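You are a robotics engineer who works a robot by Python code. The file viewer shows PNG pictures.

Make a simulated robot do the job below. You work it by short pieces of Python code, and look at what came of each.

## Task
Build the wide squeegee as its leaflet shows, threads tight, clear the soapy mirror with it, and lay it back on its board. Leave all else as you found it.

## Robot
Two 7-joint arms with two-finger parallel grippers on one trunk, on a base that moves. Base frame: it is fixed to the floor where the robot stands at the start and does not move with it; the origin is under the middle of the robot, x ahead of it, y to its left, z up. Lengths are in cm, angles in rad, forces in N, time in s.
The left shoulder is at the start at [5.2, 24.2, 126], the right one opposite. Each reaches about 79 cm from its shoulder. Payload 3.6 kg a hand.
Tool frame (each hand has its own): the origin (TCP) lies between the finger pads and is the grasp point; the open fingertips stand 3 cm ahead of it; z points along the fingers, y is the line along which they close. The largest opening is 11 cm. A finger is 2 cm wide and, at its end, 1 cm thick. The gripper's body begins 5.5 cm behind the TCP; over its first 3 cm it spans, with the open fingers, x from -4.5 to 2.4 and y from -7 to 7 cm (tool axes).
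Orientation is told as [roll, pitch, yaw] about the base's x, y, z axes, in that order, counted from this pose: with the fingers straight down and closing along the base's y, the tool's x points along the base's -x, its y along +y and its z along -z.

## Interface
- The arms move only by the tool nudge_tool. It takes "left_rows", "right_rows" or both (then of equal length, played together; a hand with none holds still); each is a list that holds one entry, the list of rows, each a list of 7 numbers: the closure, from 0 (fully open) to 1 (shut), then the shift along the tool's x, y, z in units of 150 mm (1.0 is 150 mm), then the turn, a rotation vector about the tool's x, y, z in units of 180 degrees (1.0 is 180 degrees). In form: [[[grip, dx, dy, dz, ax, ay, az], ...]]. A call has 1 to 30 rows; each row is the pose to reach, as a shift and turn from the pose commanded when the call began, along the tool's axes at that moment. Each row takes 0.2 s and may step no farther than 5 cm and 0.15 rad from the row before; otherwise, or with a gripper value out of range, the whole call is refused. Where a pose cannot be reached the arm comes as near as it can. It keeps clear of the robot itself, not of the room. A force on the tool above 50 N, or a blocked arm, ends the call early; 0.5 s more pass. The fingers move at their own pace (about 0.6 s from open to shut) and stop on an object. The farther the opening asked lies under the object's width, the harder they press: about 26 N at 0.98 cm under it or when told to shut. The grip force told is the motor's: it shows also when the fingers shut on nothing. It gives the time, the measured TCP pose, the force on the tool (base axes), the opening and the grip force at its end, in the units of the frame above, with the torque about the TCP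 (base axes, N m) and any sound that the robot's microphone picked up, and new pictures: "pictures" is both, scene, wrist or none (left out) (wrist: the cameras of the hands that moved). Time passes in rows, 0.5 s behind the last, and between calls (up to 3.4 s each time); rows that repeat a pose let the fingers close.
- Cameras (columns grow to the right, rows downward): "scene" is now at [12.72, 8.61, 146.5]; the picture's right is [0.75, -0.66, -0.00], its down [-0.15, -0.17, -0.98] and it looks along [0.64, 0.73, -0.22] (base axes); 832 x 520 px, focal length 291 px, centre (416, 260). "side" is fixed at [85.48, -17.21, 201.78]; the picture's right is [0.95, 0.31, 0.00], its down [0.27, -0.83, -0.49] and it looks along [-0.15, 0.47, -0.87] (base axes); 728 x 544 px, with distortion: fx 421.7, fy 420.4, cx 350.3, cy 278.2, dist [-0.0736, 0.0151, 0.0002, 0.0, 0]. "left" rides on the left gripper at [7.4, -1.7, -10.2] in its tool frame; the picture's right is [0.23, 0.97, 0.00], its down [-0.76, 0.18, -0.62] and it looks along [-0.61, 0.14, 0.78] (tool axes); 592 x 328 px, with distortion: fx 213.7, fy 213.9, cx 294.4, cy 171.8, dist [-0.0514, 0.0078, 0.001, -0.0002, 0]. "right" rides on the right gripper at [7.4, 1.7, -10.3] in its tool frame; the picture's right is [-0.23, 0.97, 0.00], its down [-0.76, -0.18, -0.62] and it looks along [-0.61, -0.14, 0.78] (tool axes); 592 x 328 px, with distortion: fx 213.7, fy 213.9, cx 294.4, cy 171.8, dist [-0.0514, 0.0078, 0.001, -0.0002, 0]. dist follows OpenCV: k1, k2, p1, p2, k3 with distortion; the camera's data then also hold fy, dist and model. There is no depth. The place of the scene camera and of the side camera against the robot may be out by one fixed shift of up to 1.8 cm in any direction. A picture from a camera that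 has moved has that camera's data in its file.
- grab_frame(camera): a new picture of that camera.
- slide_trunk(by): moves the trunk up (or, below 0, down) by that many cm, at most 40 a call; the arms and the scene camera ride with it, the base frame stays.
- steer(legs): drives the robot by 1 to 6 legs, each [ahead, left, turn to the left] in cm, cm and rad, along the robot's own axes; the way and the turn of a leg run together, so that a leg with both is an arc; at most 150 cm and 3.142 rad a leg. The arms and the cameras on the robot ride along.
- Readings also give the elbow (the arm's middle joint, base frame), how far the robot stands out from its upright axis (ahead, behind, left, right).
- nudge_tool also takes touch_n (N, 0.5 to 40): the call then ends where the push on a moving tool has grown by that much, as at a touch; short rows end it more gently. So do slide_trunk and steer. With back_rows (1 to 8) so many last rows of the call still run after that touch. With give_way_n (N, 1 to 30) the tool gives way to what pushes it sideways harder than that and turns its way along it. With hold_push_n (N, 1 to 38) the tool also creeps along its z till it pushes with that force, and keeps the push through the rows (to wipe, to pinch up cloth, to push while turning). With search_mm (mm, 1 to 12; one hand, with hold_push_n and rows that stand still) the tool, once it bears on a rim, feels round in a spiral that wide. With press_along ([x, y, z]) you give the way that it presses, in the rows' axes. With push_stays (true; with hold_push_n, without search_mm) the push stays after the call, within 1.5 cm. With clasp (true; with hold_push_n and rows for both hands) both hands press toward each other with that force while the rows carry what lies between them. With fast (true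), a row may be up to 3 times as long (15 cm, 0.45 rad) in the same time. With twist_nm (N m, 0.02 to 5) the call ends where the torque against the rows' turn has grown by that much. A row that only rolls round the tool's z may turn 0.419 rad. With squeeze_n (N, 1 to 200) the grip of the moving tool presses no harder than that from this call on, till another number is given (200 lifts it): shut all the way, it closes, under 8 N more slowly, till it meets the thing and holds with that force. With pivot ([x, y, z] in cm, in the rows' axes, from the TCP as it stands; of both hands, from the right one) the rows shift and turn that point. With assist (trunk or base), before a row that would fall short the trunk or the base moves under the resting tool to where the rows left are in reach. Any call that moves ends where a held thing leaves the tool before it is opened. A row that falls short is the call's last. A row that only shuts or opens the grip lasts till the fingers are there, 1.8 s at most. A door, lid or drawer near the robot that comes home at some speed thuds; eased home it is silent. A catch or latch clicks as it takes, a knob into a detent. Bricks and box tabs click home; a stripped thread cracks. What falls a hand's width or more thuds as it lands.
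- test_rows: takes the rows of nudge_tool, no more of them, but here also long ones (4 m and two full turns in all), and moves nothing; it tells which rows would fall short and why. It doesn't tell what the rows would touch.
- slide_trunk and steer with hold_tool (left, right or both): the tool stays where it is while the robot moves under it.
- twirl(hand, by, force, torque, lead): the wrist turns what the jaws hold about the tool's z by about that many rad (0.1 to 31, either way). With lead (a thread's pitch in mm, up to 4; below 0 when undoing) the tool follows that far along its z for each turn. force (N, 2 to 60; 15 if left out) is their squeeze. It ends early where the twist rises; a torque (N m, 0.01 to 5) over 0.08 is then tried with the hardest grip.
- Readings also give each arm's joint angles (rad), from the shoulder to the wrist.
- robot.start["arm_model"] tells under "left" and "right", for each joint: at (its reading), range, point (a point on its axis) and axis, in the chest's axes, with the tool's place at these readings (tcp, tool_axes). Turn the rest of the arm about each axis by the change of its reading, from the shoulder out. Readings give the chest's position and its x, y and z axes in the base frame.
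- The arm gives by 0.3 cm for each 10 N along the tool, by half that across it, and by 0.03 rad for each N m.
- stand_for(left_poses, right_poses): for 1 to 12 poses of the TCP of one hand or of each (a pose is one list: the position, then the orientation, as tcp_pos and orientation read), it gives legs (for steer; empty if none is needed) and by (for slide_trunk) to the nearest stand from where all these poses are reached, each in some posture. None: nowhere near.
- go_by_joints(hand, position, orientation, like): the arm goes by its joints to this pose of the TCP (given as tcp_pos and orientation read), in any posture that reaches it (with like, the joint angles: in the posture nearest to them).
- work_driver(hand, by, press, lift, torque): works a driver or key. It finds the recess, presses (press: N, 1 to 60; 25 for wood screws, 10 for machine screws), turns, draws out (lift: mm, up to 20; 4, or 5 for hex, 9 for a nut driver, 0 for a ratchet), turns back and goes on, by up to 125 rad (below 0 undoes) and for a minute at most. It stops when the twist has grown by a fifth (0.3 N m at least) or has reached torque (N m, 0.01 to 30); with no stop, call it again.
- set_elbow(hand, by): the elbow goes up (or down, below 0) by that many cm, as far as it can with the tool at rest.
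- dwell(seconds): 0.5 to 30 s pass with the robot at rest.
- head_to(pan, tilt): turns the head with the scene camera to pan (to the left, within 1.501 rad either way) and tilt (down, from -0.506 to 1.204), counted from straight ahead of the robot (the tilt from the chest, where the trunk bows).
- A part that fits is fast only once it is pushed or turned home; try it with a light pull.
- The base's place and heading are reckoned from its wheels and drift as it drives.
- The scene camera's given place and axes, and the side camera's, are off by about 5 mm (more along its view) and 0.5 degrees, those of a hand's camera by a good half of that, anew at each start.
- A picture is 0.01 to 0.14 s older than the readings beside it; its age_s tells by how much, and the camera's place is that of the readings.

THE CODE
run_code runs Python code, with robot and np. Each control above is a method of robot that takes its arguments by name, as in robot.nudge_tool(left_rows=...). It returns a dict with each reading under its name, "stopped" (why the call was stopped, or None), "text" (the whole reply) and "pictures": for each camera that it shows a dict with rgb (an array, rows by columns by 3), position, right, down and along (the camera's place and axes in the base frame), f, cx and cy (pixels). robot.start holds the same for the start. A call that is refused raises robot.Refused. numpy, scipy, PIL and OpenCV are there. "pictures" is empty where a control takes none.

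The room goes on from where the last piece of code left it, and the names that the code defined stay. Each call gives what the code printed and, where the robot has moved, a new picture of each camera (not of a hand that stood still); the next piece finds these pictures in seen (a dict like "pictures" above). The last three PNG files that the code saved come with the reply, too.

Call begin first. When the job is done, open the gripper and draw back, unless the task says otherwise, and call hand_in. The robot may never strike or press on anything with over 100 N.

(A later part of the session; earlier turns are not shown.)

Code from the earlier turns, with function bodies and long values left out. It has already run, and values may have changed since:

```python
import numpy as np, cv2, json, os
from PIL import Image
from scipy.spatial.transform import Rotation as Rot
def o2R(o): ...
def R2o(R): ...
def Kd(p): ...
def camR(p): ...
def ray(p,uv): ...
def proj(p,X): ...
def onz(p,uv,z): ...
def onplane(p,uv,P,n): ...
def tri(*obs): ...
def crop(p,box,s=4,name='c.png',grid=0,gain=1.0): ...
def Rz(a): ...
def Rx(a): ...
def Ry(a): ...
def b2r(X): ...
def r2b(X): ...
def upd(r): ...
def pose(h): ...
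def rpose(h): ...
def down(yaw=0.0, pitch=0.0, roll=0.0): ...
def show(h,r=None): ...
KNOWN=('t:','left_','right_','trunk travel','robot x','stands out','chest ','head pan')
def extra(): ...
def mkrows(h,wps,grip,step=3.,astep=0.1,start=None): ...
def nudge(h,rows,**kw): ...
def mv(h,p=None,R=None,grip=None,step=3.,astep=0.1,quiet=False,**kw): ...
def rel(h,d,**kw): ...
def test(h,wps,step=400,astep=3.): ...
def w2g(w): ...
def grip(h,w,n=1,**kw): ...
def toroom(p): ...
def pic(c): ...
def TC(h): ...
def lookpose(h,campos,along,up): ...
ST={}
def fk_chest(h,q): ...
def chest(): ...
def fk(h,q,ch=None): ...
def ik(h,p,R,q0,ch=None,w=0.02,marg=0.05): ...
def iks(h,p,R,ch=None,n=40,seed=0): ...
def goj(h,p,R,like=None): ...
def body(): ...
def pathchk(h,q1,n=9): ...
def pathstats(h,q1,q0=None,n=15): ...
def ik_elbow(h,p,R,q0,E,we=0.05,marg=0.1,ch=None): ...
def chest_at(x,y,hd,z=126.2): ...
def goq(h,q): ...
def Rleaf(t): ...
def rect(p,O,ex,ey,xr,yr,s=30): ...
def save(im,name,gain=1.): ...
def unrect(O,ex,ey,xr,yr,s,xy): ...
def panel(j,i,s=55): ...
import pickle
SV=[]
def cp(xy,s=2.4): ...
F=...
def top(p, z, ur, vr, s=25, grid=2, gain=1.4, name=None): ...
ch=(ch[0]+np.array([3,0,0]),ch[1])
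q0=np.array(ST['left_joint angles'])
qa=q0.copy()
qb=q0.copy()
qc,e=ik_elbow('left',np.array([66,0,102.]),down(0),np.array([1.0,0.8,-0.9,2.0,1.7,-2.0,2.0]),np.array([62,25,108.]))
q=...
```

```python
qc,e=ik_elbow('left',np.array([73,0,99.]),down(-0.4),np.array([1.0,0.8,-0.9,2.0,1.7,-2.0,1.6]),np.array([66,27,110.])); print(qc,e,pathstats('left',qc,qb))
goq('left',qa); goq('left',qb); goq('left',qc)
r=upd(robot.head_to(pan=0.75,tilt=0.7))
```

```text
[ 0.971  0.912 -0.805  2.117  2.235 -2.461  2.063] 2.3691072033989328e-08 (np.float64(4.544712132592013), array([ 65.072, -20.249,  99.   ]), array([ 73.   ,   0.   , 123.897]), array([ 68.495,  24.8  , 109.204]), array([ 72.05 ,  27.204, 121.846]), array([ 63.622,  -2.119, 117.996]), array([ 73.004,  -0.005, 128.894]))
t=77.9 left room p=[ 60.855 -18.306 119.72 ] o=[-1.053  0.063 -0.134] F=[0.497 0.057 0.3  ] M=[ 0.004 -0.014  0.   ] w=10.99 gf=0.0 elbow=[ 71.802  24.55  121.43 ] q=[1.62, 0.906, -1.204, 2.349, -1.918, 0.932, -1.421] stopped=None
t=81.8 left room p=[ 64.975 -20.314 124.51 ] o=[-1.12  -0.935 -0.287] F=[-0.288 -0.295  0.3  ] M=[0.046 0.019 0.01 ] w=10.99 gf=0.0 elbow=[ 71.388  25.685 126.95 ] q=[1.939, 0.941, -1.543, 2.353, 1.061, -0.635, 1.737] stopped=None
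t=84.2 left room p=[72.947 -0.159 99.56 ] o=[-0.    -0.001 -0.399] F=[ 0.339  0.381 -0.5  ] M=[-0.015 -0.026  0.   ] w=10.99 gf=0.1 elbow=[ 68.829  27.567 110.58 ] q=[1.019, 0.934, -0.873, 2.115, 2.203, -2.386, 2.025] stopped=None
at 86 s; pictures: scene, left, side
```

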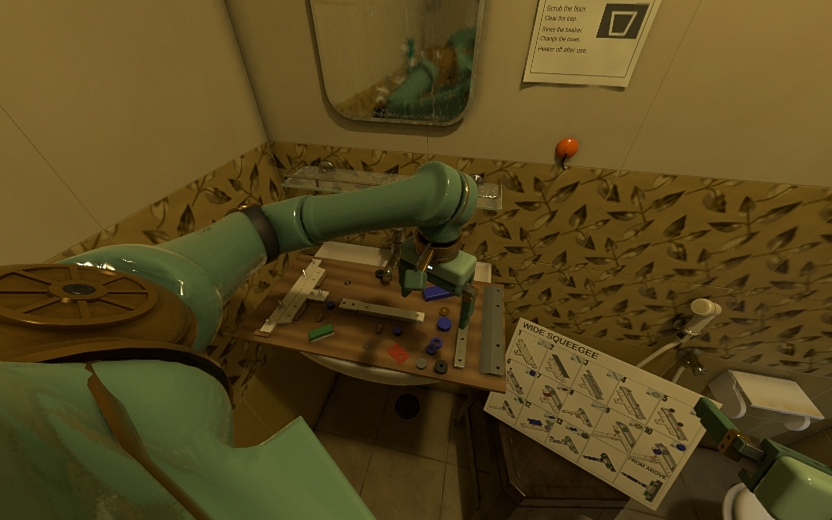

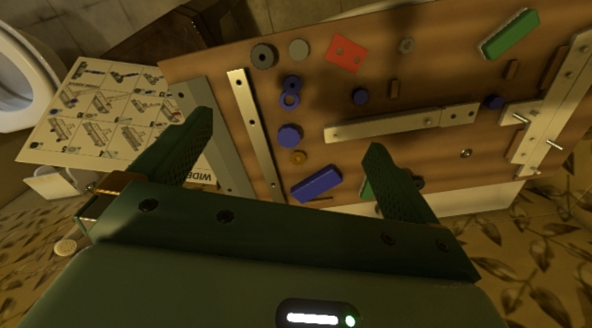

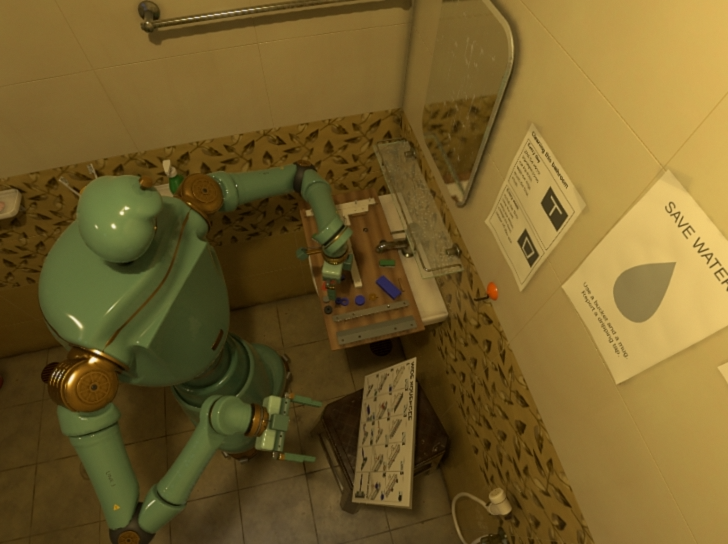

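```python
d=r2b([4,-1,0]); hd=ST['robot x, y, heading'][2]; d=Rz(-hd)@d
r=upd(robot.steer(legs=[[float(d[0]),float(d[1]),0.0]])); body()
r=upd(robot.slide_trunk(by=4,hold_tool='left')); body(); show('left')
mv('left',(78,6,95),down(-0.3))
T=[]
for dd in [(0,0,0),(3,0,0),(-3,0,0),(0,3,0),(0,-3,0),(0,0,3),(0,0,3),(2,2,2)]:
    rows=[[0]+[x/15 for x in dd]+[0,0,0],[0]*7,[0]*7]
    nudge('left',rows); p=pic('left'); T.append(p); print(dd,p['tcp'][0],R2o(p['tcp'][1]),p['position'],ST['chest position'])
def gray(im): return cv2.cvtColor(im,cv2.COLOR_RGB2GRAY).astype(np.float32)
for p in T[1:]:
    out=[]
    for box in [(215,5,370,130),(20,5,190,90),(420,5,580,120)]:
        x0,y0,x1,y1=box; w=np.eye(2,3,dtype=np.float32)
        cv2.findTransformECC(gray(T[0]['rgb'])[y0:y1,x0:x1],gray(p['rgb'])[y0:y1,x0:x1],w,cv2.MOTION_TRANSLATION); 
        c=((x0+x1)/2,(y0+y1)/2); X=onz(T[0],c,83); out.append((w[:,2].round(2),(proj(p,X)-c).round(2)))
    print(out)
```

```text
base room [28.616 -3.797] hd -0.523 chest [ 32.343  -5.645 122.04 ] lean -0.1193 out [51.6, 28.3, 55.5, 52.8] trunk [-33.4, 42.9] None 
base room [28.608 -3.792] hd -0.523 chest [ 31.439  -5.231 125.87 ] lean -0.0902 out [51.6, 28.2, 54.6, 46.4] trunk [-37.4, 38.9] None 
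t=88.3 left room p=[76.967 -1.112 99.35 ] o=[ 0.002 -0.001 -0.397] F=[-0.785 -0.351 -0.7  ] M=[0.   0.   0.03] w=10.99 gf=0.0 elbow=[ 70.749  26.175 112.01 ] q=[0.866, 0.883, -0.833, 2.049, 2.035, -2.332, 1.913] stopped=None
t=89.4 left room p=[78.171  5.67  95.13 ] o=[-0.003  0.002 -0.304] F=[-0.146 -0.842 -0.3  ] M=[ 0.009 -0.005 -0.03 ] w=10.99 gf=0.1 elbow=[ 66.635  32.19  111.54 ] q=[0.569, 1.028, -0.637, 2.051, 1.836, -2.119, 1.684] stopped=None
   >> left joints allow a turn about the tool's z of: [4.887, -1.222]
(0, 0, 0) [78.109  5.88  95.07 ] [-0.001  0.002 -0.304] [ 70.326   6.326 105.3  ] [29.73, 11.39, 125.9]
(3, 0, 0) [77.985  5.848 95.24 ] [-0.001  0.002 -0.304] [ 70.444   6.407 105.36 ] [29.73, 11.55, 125.98]
(-3, 0, 0) [77.998  5.829 95.25 ] [-0.001  0.002 -0.304] [ 70.447   6.394 105.36 ] [29.77, 11.5, 126.06]
(0, 3, 0) [77.993  5.901 95.22 ] [ 0.003  0.001 -0.303] [ 70.438   6.457 105.34 ] [29.71, 11.59, 126.12]
(0, -3, 0) [78.132  5.762 95.11 ] [ 0.001  0.001 -0.303] [ 70.546   6.463 105.29 ] [29.75, 11.54, 126.1]
(0, 0, 3) [77.899  5.899 95.07 ] [ 0.003  0.001 -0.303] [ 70.372   6.542 105.28 ] [29.78, 11.46, 126.15]
(0, 0, 3) [77.894  5.948 95.08 ] [ 0.003  0.    -0.303] [ 70.363   6.606 105.28 ] [29.74, 11.41, 126.12]
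(2, 2, 2) [77.967  5.975 95.07 ] [ 0.003  0.001 -0.303] [ 70.174   6.6   105.53 ] [29.73, 11.47, 126.12]
[(array([-0.21,  0.23], dtype=float32), array([-0.85, -1.35])), (array([0.41, 0.66], dtype=float32), array([-0.92, -1.38])), (array([-1.82,  0.27], dtype=float32), array([-0.56, -1.35]))]
[(array([-0.01,  0.01], dtype=float32), array([-0.68, -1.52])), (array([0.52, 0.29], dtype=float32), array([-0.82, -1.64])), (array([-1.35,  0.06], dtype=float32), array([-0.34, -1.42]))]
[(array([-0.71,  0.15], dtype=float32), array([-1.4 , -1.34])), (array([-0.33,  0.5 ], dtype=float32), array([-1.63, -1.42])), (array([-2.19,  0.29], dtype=float32), array([-0.96, -1.3 ]))]
[(array([-1.01, -0.19], dtype=float32), array([-1.43, -1.86])), (array([-1.04, -0.17], dtype=float32), array([-2.28, -1.9 ])), (array([-1.29, -0.15], dtype=float32), array([-0.07, -1.94]))]
[(array([-1.1 ,  0.46], dtype=float32), array([-2.31, -0.37])), (array([-1.14,  0.58], dtype=float32), array([-2.59, -0.29])), (array([-1.63,  0.52], dtype=float32), array([-1.78, -0.48]))]
[(array([-1.44,  0.41], dtype=float32), array([-2.93, -0.46])), (array([-1.5 ,  0.42], dtype=float32), array([-3.21, -0.46])), (array([-2.11,  0.54], dtype=float32), array([-2.35, -0.48]))]
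[(array([-2.07,  1.3 ], dtype=float32), array([-3.06,  1.4 ])), (array([-1.71,  1.78], dtype=float32), array([-0.64,  1.8 ])), (array([-4.06,  1.6 ], dtype=float32), array([-5.81,  1.25]))]
at 97 s; pictures: scene, right, left, side
```

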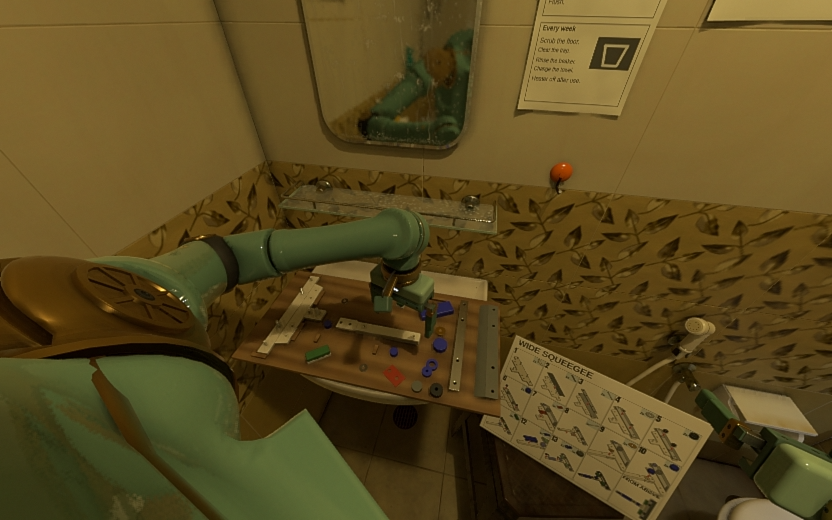

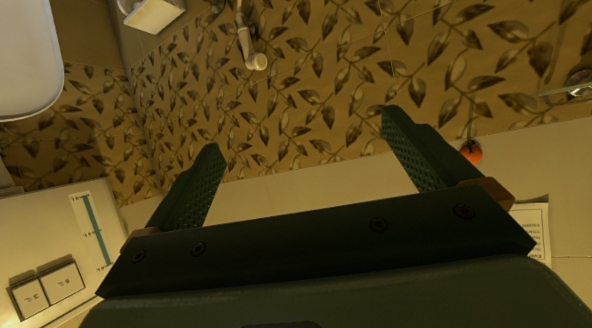

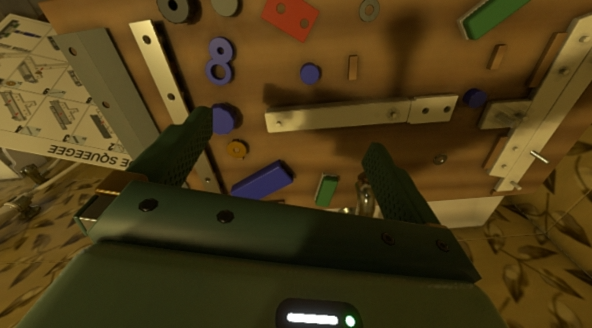

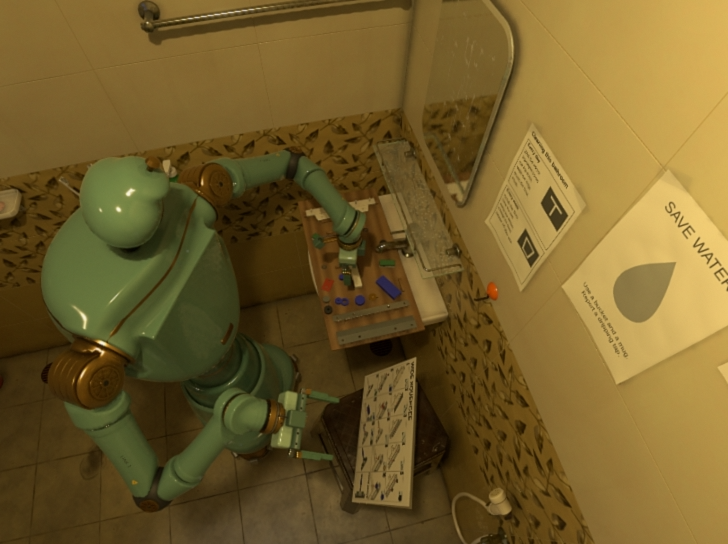

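```python
show('left')
def swivel(h):
    p,R,pts=fk(h,ST[h+'_joint angles']); S,E,Wr=pts[1],pts[3],pts[5]
    d=(Wr-S)/np.linalg.norm(Wr-S); side=np.cross([0,0,1],d); side/=np.linalg.norm(side); dn=np.cross(side,d)
    if dn[2]>0: dn=-dn
    return np.arctan2((E-S)@side,(E-S)@dn)
def elbow_at(h,p,R,sw):
    S=fk(h,ST[h+'_joint angles'])[2][1]; Wr=np.array(p)-19*R[:,2]; L=np.linalg.norm(Wr-S); d=(Wr-S)/L
    side=np.cross([0,0,1],d); side/=np.linalg.norm(side); dn=np.cross(side,d)
    if dn[2]>0: dn=-dn
    a=(31.4**2-28.8**2+L*L)/(2*L); r=np.sqrt(max(31.4**2-a*a,0))
    return S+a*d+r*(np.cos(sw)*dn+np.sin(sw)*side)
print(swivel('left'),elbow_at('left',*rpose('left'),swivel('left')))
r=upd(robot.set_elbow(hand='left',by=-8)); show('left'); print(swivel('left'))
for i in range(3):
    rel('left',(0,3,0)); print(swivel('left'))
```

```text
t=97.1 left room p=[77.967  5.975 95.07 ] o=[ 0.003  0.001 -0.303] F=[ 0.526  0.503 -0.3  ] M=[-0.026  0.015  0.01 ] w=10.99 gf=0.2 elbow=[ 66.688  32.576 111.85 ] q=[0.565, 1.04, -0.639, 2.061, 1.836, -2.108, 1.682] stopped=None
   >> left joints allow a turn about the tool's z of: [4.887, -1.222]
1.2233174103306903 [ 66.863  32.37  111.573]
t=98.1 left room p=[77.944  5.896 95.14 ] o=[-0.004  0.001 -0.303] F=[ 0.36   0.021 -0.6  ] M=[-0.009  0.005 -0.01 ] w=10.99 gf=0.1 elbow=[ 62.604  28.317 103.99 ] q=[0.34, 0.74, -0.236, 2.059, 1.984, -2.658, 1.873] stopped=None
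0.8247824670649172
t=99.0 left room p=[77.847  8.954 95.15 ] o=[-0.     0.002 -0.302] F=[-0.295  0.288  0.4  ] M=[ 0.016 -0.032  0.   ] w=10.99 gf=0.1 elbow=[ 62.099  31.649 105.62 ] q=[0.257, 0.846, -0.182, 2.091, 1.929, -2.503, 1.735] stopped=None
   >> left joints allow a turn about the tool's z of: [4.887, -1.396]
0.9317529867454684
t=99.9 left room p=[77.849 12.024 95.19 ] o=[ 0.     0.002 -0.304] F=[0.512 0.28  0.   ] M=[ 0.004 -0.014 -0.05 ] w=10.99 gf=0.0 elbow=[ 60.888  34.329 107.1  ] q=[0.147, 0.923, -0.082, 2.105, 1.897, -2.393, 1.609] stopped=None
   >> left joints allow a turn about the tool's z of: [4.712, -1.396]
1.0111176664832224
t=100.6 left room p=[77.75 14.98 95.19] o=[-0.002  0.001 -0.304] F=[-0.526 -0.503  1.   ] M=[-0.007  0.027 -0.05 ] w=10.99 gf=0.0 elbow=[ 59.139  36.211 107.55 ] q=[0.014, 0.946, 0.063, 2.11, 1.883, -2.351, 1.503] stopped=None
   >> left joints allow a turn about the tool's z of: [4.712, -1.571]
1.0405728534709735
at 101 s; pictures: scene, left, side
```

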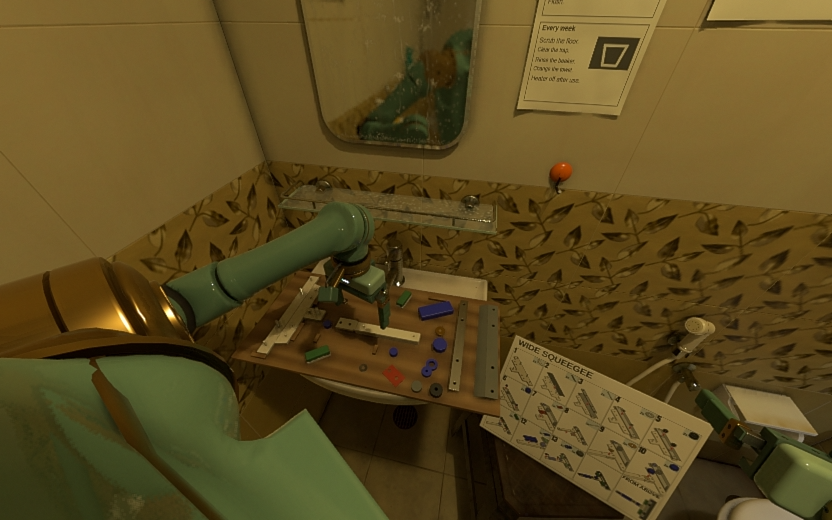

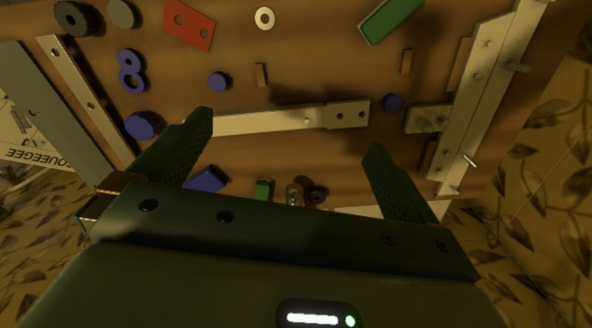

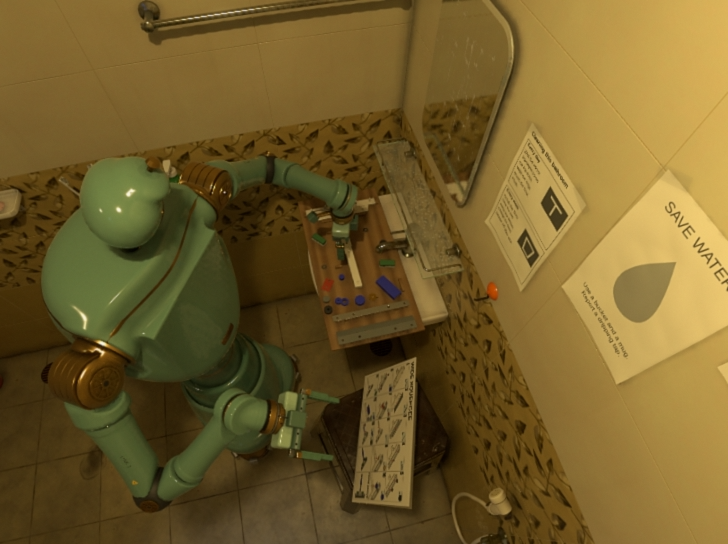

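```python
ELB=41.0
def gmv(h,p=None,R=None,seg=6.,quiet=False,**kw):
    p0,R0_=rpose(h); p=p0 if p is None else np.array(p,float); R=R0_ if R is None else R
    if h=='left':
        for it in range(30):
            p0,R0_=rpose(h); rv=Rot.from_matrix(R0_.T@R).as_rotvec(); L=np.linalg.norm(p-p0)
            if max(elbow_at(h,p,R,swivel(h)+0.35)[1],elbow_at(h,(p+p0)/2,R,swivel(h)+0.35)[1])<ELB: f=1.
            else: f=min(1.,seg/max(L,1e-6),0.8/max(np.linalg.norm(rv),1e-6))
            pi=p0+(p-p0)*f; Ri=R0_@Rot.from_rotvec(rv*f).as_matrix()
            for k in range(3):
                if elbow_at(h,pi,Ri,swivel(h)+0.1)[1]<ELB: break
                upd(robot.set_elbow(hand=h,by=-4))
            if elbow_at(h,pi,Ri,swivel(h)+0.1)[1]>ELB+2: show(h); raise RuntimeError('elbow guard')
            r=mv(h,pi,Ri,quiet=True,**kw)
            if r['stopped'] or 'short' in extra(): show(h); raise RuntimeError('stopped/short')
            if f>=1: break
    else:
        r=mv(h,p,R,quiet=True,**kw)
        if r['stopped'] or 'short' in extra(): show(h); raise RuntimeError('stopped/short')
    if not quiet: show(h)
    return r
def extra():
    return ' | '.join(l for l in ST['text'].splitlines() if l.strip() and not l.startswith(KNOWN) and 'joints allow' not in l)
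r=upd(robot.slide_trunk(by=6,hold_tool='left')); body()
upd(robot.set_elbow(hand='left',by=-6)); show('left'); print(swivel('left'))
CAL=[]
def snap():
    p=pic('left'); CAL.append(p); return p
snap()
for P,yaw in [((78,24,94),-0.2),((78,33,94),0.0),((84,33,94),0.0)]:
    gmv('left',P,down(yaw)); print(swivel('left')); snap()
crop(CAL[-2],(0,0,592,230),2.4,'a.png',grid=20,gain=1.3);crop(CAL[-1],(0,0,592,230),2.4,'b.png',grid=20,gain=1.3);
```

```text
base room [28.608 -3.792] hd -0.523 chest [ 30.465  -4.44  131.98 ] lean -0.0551 out [51.6, 28.2, 52.3, 40.1] trunk [-43.4, 32.9] None 
t=103.5 left room p=[77.853 15.117 95.03 ] o=[-0.     0.002 -0.302] F=[-0.756  0.095 -0.8  ] M=[ 0.015  0.026 -0.02 ] w=10.99 gf=0.0 elbow=[ 52.662  23.514 103.21 ] q=[0.072, 0.342, 0.305, 1.962, 1.66, -2.861, 1.36] stopped=None
0.36409515881661747
t=104.5 left room p=[77.949 23.846 93.84 ] o=[-0.    -0.003 -0.199] F=[0.562 0.366 0.2  ] M=[-0.035  0.02   0.02 ] w=10.99 gf=0.1 elbow=[ 50.78   31.083 105.55 ] q=[-0.112, 0.525, 0.45, 1.895, 1.539, -2.464, 1.068] stopped=None
0.6299481491481416
t=105.9 left room p=[77.953 33.15  94.28 ] o=[-0.004  0.003 -0.001] F=[-0.785 -0.351 -0.1  ] M=[ 0.052 -0.03   0.   ] w=10.99 gf=0.1 elbow=[ 49.643  32.92  106.5  ] q=[-0.183, 0.555, 0.696, 1.772, 1.539, -2.419, 0.976] stopped=None
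0.6502928940757942
t=107.0 left room p=[84.207 32.905 94.05 ] o=[ 0.006  0.    -0.002] F=[ 0.669 -0.044  1.2  ] M=[-0.01  -0.017 -0.01 ] w=10.99 gf=0.0 elbow=[ 55.519  32.05  107.87 ] q=[0.03, 0.648, 0.565, 1.52, 1.421, -2.323, 0.88] stopped=None
0.6053948778525481
at 107 s; pictures: scene, right, left, side, a.png, b.png
```

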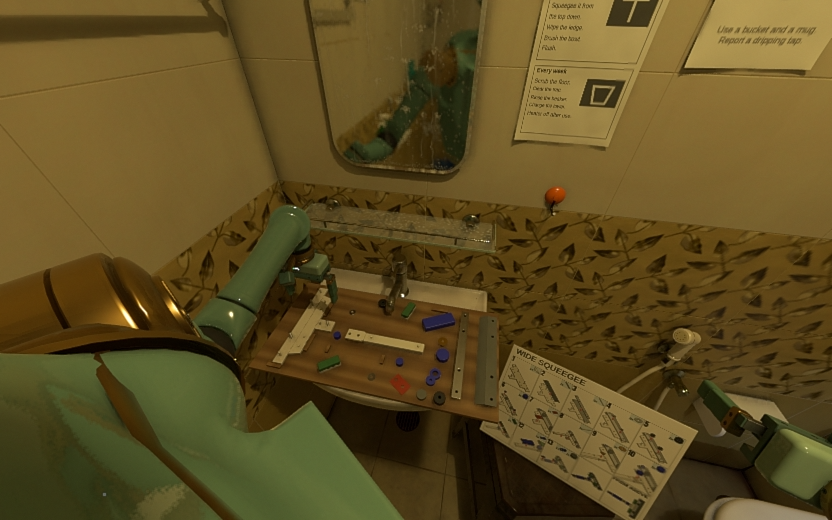

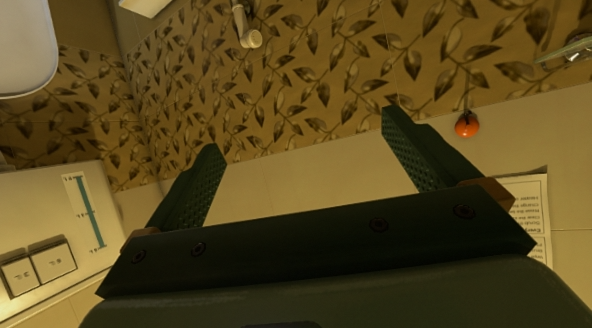

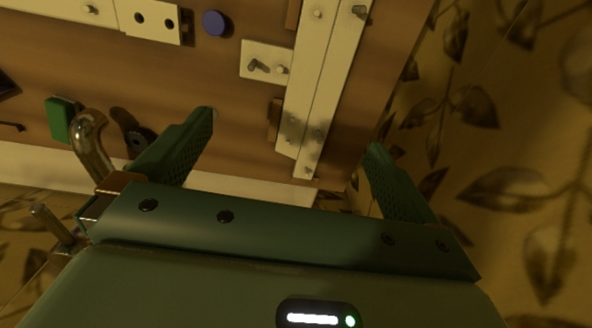

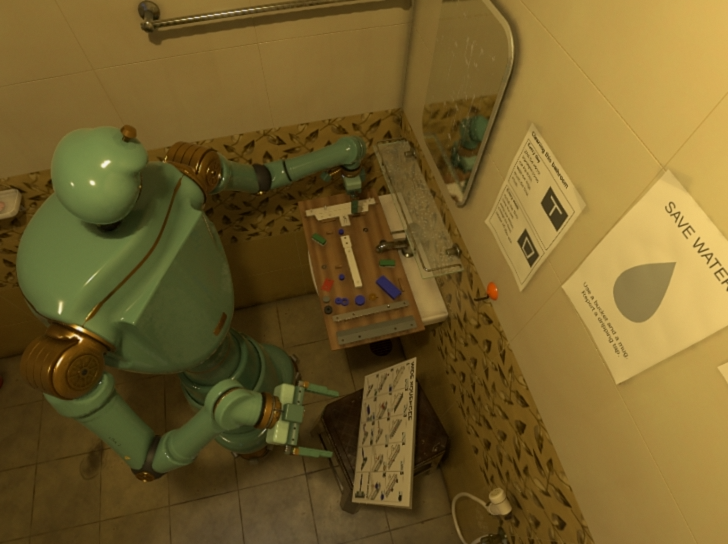

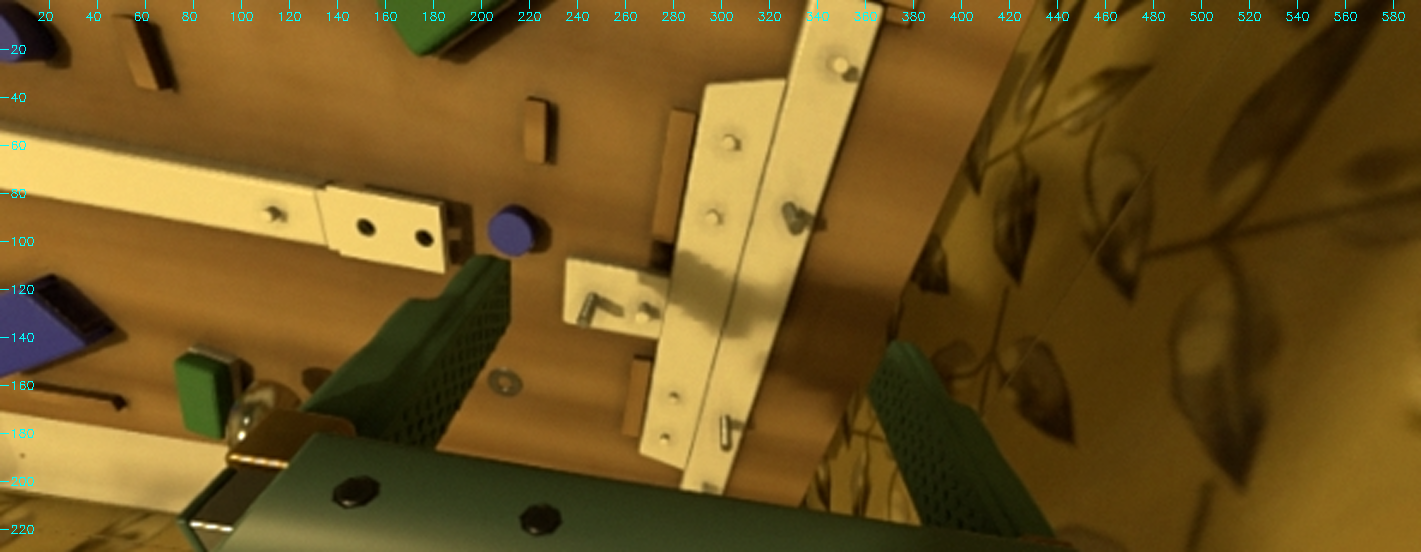

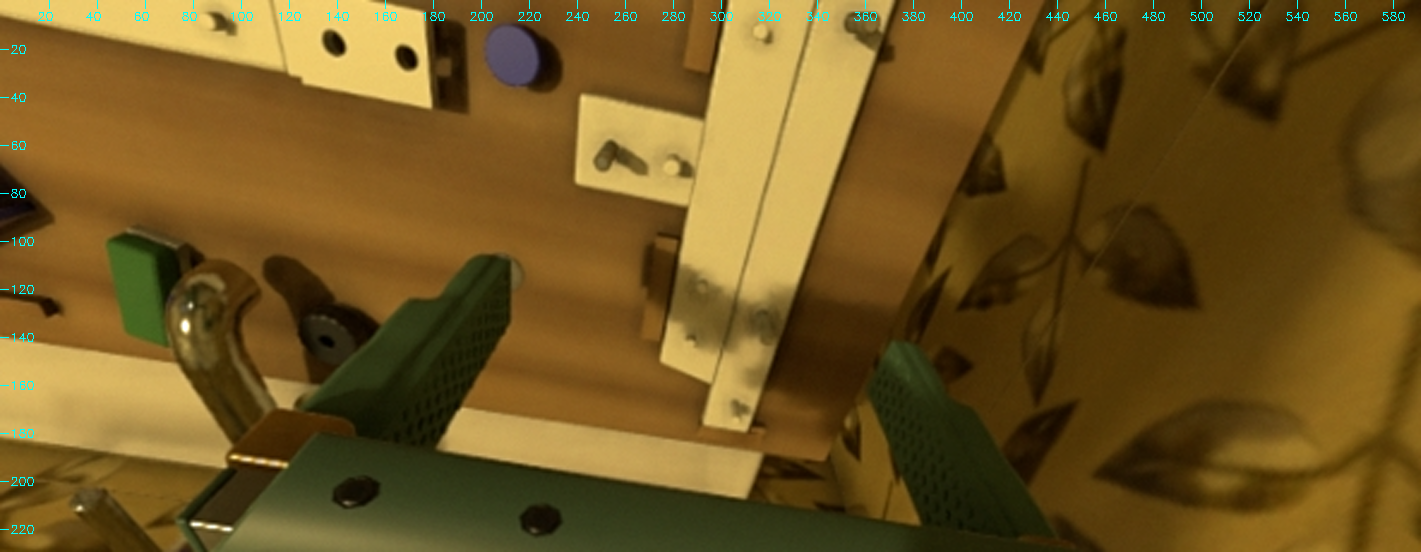

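```python
seq=[((74,34,92),down(0)),((75,33,92),down(1.0)),((80,33,92),down(1.57)),((82,31,93),down(0.7)),((80,28,93),down(-0.8)),((81,25,93),down(-1.57)),((80,30,93),down(-2.4)),((77,30,93),down(-2.9)),((76,24,93),down(-1.57)),((76,12,93),down(-1.57)),((74,2,92),down(-1.57)),((76,-6,93),down(-1.57)),((76,-4,93),down(-2.6)),((82,-4,93),down(-1.0)),((83,-6,93),down(0)),((74,-7,92),down(0)),((74,3,92),down(0)),((74,14,92),down(0)),((80,14,93),down(0.3)),((76,15,93),down(0,-0.7)),((74,-2,92),down(0,-0.7)),((72,28,92),down(0,-0.7))]
for P,R in seq:
    gmv('left',P,R,quiet=True); p=snap(); print(len(CAL)-1,p['tcp'][0],R2o(p['tcp'][1]),b2r(ST['left_elbow']),ST['left_joint angles'])
pickle.dump(CAL,open('CAL.pkl','wb'))
for i,n in zip((-3,-2,-1),'abc'): crop(CAL[i],(0,0,592,230),2.4,n+'.png',grid=20,gain=1.3)
```

```text
4 [73.872 34.058 92.   ] [-0.004 -0.002 -0.001] [ 45.492  32.64  105.61 ] [-0.297, 0.452, 0.764, 1.847, 1.443, -2.32, 0.853]
5 [75.093 32.798 91.78 ] [ 0.005 -0.002  1.009] [ 47.167  29.526 104.01 ] [-0.169, 0.382, 0.773, 1.827, 1.386, -2.44, 1.869]
6 [80.038 33.088 91.92 ] [-0.008  0.007  1.567] [ 52.05   27.534 104.27 ] [0.016, 0.417, 0.766, 1.653, 1.286, -2.438, 2.339]
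7 [81.923 30.905 93.2  ] [ 0.007 -0.003  0.694] [ 53.652  29.992 105.73 ] [0.003, 0.534, 0.606, 1.637, 1.393, -2.405, 1.625]
8 [80.05  28.143 92.98 ] [ 0.     0.    -0.794] [ 52.004  32.302 106.74 ] [-0.119, 0.588, 0.501, 1.752, 1.473, -2.316, 0.269]
9 [80.801 24.875 93.01 ] [-0.005 -0.001 -1.575] [ 53.247  31.991 107.05 ] [-0.059, 0.616, 0.387, 1.749, 1.492, -2.316, -0.412]
10 [80.035 30.076 92.9  ] [ 0.003  0.001 -2.4  ] [ 51.589  34.759 108.34 ] [-0.175, 0.663, 0.504, 1.714, 1.489, -2.21, -1.396]
11 [77.07  29.982 93.13 ] [ 0.     0.006 -2.898] [ 48.916  35.676 108.56 ] [-0.302, 0.649, 0.545, 1.84, 1.517, -2.196, -1.848]
12 [75.913 23.972 93.07 ] [-0.008  0.001 -1.564] [ 49.245  33.942 106.71 ] [-0.229, 0.59, 0.412, 1.943, 1.529, -2.318, -0.304]
13 [76.13  12.197 92.77 ] [-0.002 -0.003 -1.576] [ 53.275  28.972 105.3  ] [-0.002, 0.539, 0.052, 1.974, 1.494, -2.412, 0.033]
14 [74.036  1.66  92.02 ] [ 0.006  0.003 -1.565] [ 55.119  22.109 103.65 ] [0.166, 0.384, -0.211, 1.936, 1.41, -2.506, 0.284]
15 [75.922 -5.982 93.12 ] [ 0.004  0.001 -1.574] [ 57.908  15.12  103.65 ] [0.37, 0.246, -0.328, 1.744, 1.377, -2.557, 0.36]
16 [75.877 -3.684 92.9  ] [ 0.005 -0.009 -2.6  ] [ 59.539  19.229 104.97 ] [0.367, 0.389, -0.398, 1.787, 1.452, -2.449, -0.658]
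17 [82.091 -4.196 92.96 ] [-0.002  0.002 -1.002] [ 60.157  13.42  105.05 ] [0.468, 0.211, -0.182, 1.539, 1.237, -2.463, 0.656]
18 [82.964 -5.97  93.11 ] [0.004 0.002 0.005] [ 58.6     7.517 105.33 ] [0.508, 0.01, 0.007, 1.459, 0.967, -2.473, 1.477]
19 [73.905 -6.793 91.95 ] [-0.    -0.006  0.002] [ 50.249   7.31  102.24 ] [0.265, -0.126, -0.031, 1.765, 0.934, -2.602, 1.592]
20 [73.95   2.916 91.97 ] [-0.003 -0.003 -0.007] [ 48.59   11.481 101.32 ] [0.136, -0.061, 0.175, 1.95, 1.073, -2.71, 1.464]
21 [74.315 13.886 92.31 ] [-0.003  0.005 -0.001] [ 47.653  16.133 101.14 ] [0.051, 0.037, 0.443, 2.03, 1.288, -2.81, 1.342]
22 [79.916 13.85  92.74 ] [0.008 0.001 0.305] [ 52.535  14.594 102.09 ] [0.232, 0.068, 0.482, 1.836, 1.155, -2.744, 1.51]
23 [75.87  15.096 93.08 ] [-0.002 -0.704 -0.002] [ 39.216  30.731 104.89 ] [-0.452, 0.325, 0.175, 2.25, 0.368, -1.388, 1.03]
24 [73.923 -1.936 92.13 ] [-0.    -0.703 -0.   ] [ 40.129  16.485 100.96 ] [-0.162, -0.01, -0.209, 2.079, -0.04, -1.576, 1.161]
25 [72.061 28.118 91.76 ] [-0.004 -0.703 -0.   ] [ 34.765  39.83  114.77 ] [-0.908, 0.513, 0.45, 2.196, 0.459, -0.902, 0.967]
at 151 s; pictures: scene, left, side, a.png, b.png, c.png
```

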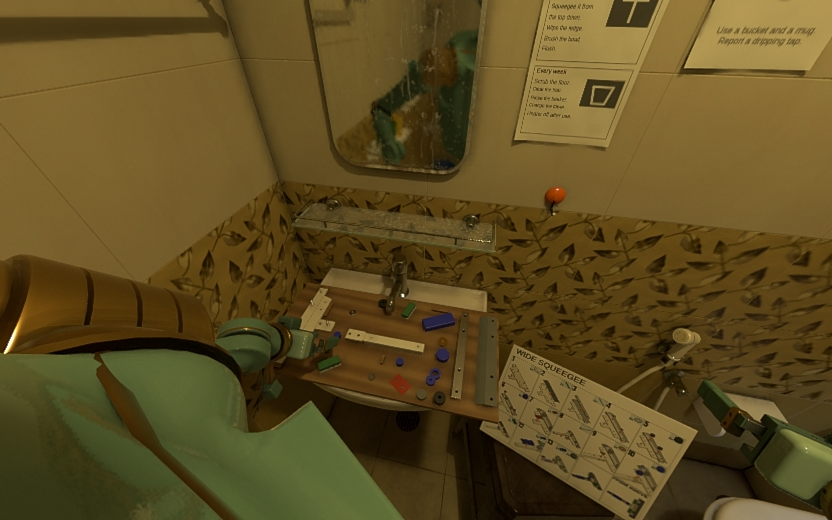

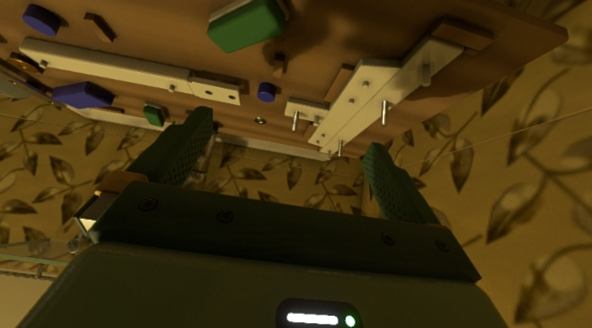

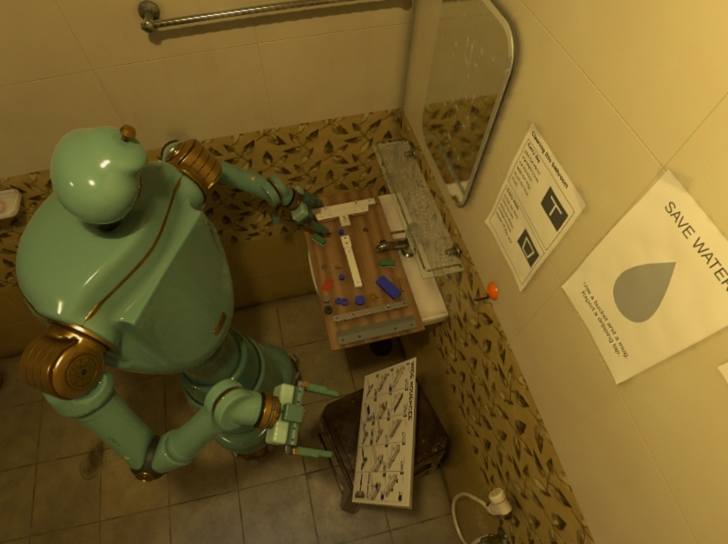

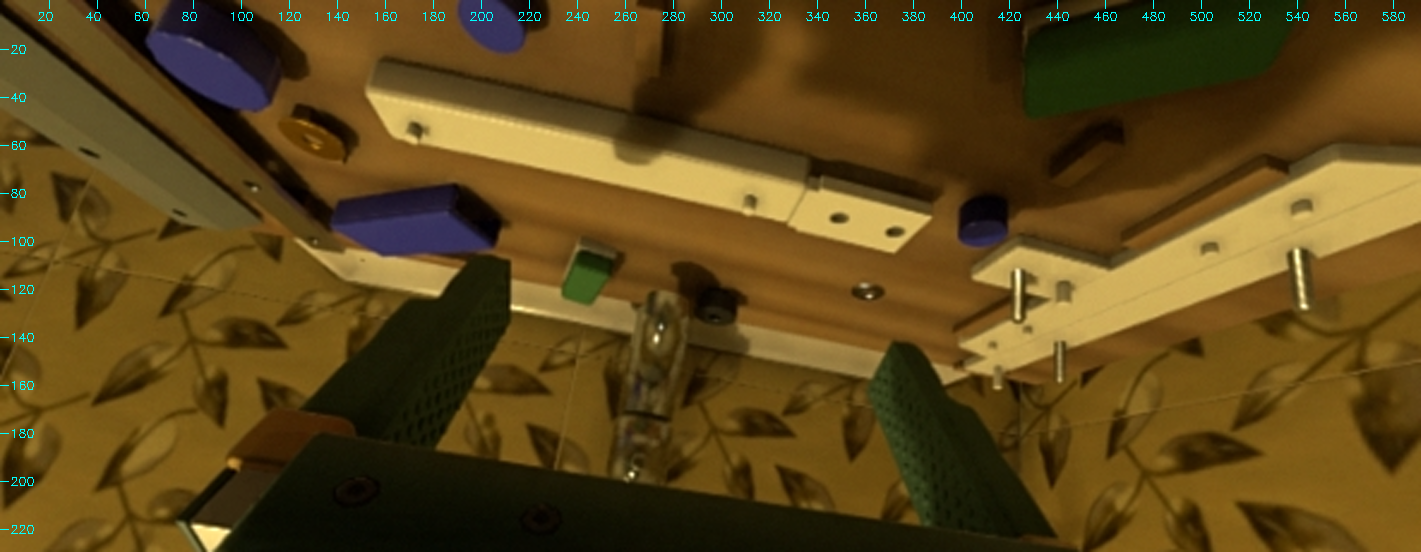

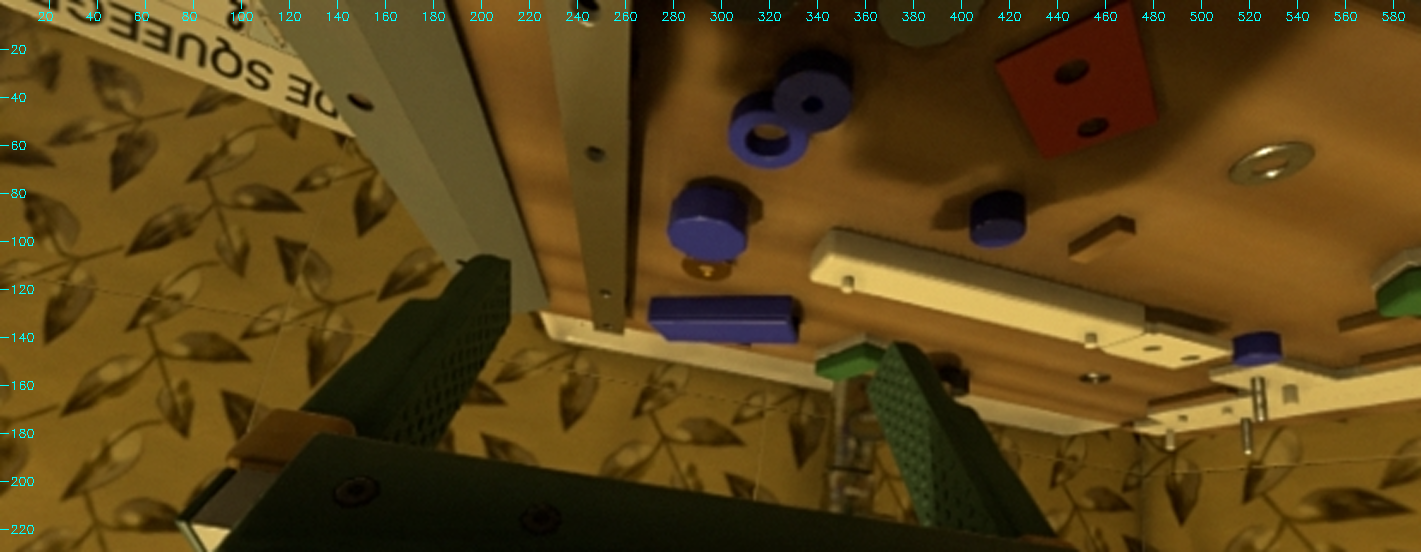

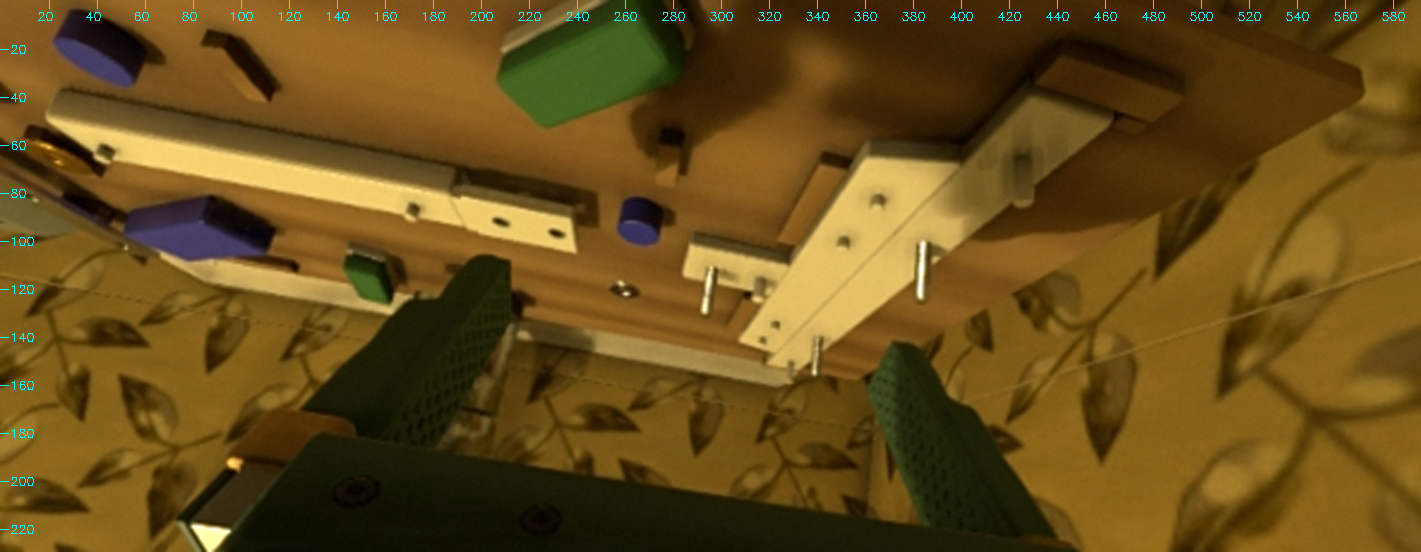

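```python
mv('left',(78,20,97),down(0,-0.2)); mv('left',(76,-2,99),down(-0.3))
r=upd(robot.head_to(pan=1.5,tilt=0.8)); Image.fromarray(r['pictures']['scene']['rgb']).save('c.png')
r=upd(robot.head_to(pan=0.75,tilt=0.75))
top(CAL[19],83,(65,96),(-17,8),36,name='a.png'); top(CAL[4],83,(65,96),(16,44),36,name='b.png')
```

```text
t=153.0 left room p=[78.104 19.64  97.09 ] o=[ 0.011 -0.192  0.002] F=[-0.012  1.166  0.3  ] M=[-0.002  0.036  0.05 ] w=10.99 gf=0.1 elbow=[ 54.775  40.75  117.52 ] q=[-0.349, 1.07, 0.145, 2.112, 1.407, -1.754, 1.477] stopped=None
t=155.1 left room p=[75.976 -1.597 99.11 ] o=[-0.008 -0.008 -0.3  ] F=[-0.705  0.181  0.9  ] M=[-0.022  0.001 -0.02 ] w=10.99 gf=0.1 elbow=[ 65.921  25.017 111.72 ] q=[0.576, 0.717, -0.663, 1.951, 1.773, -2.342, 1.869] stopped=None
at 158 s; pictures: scene, left, side, c.png, a.png, b.png
```

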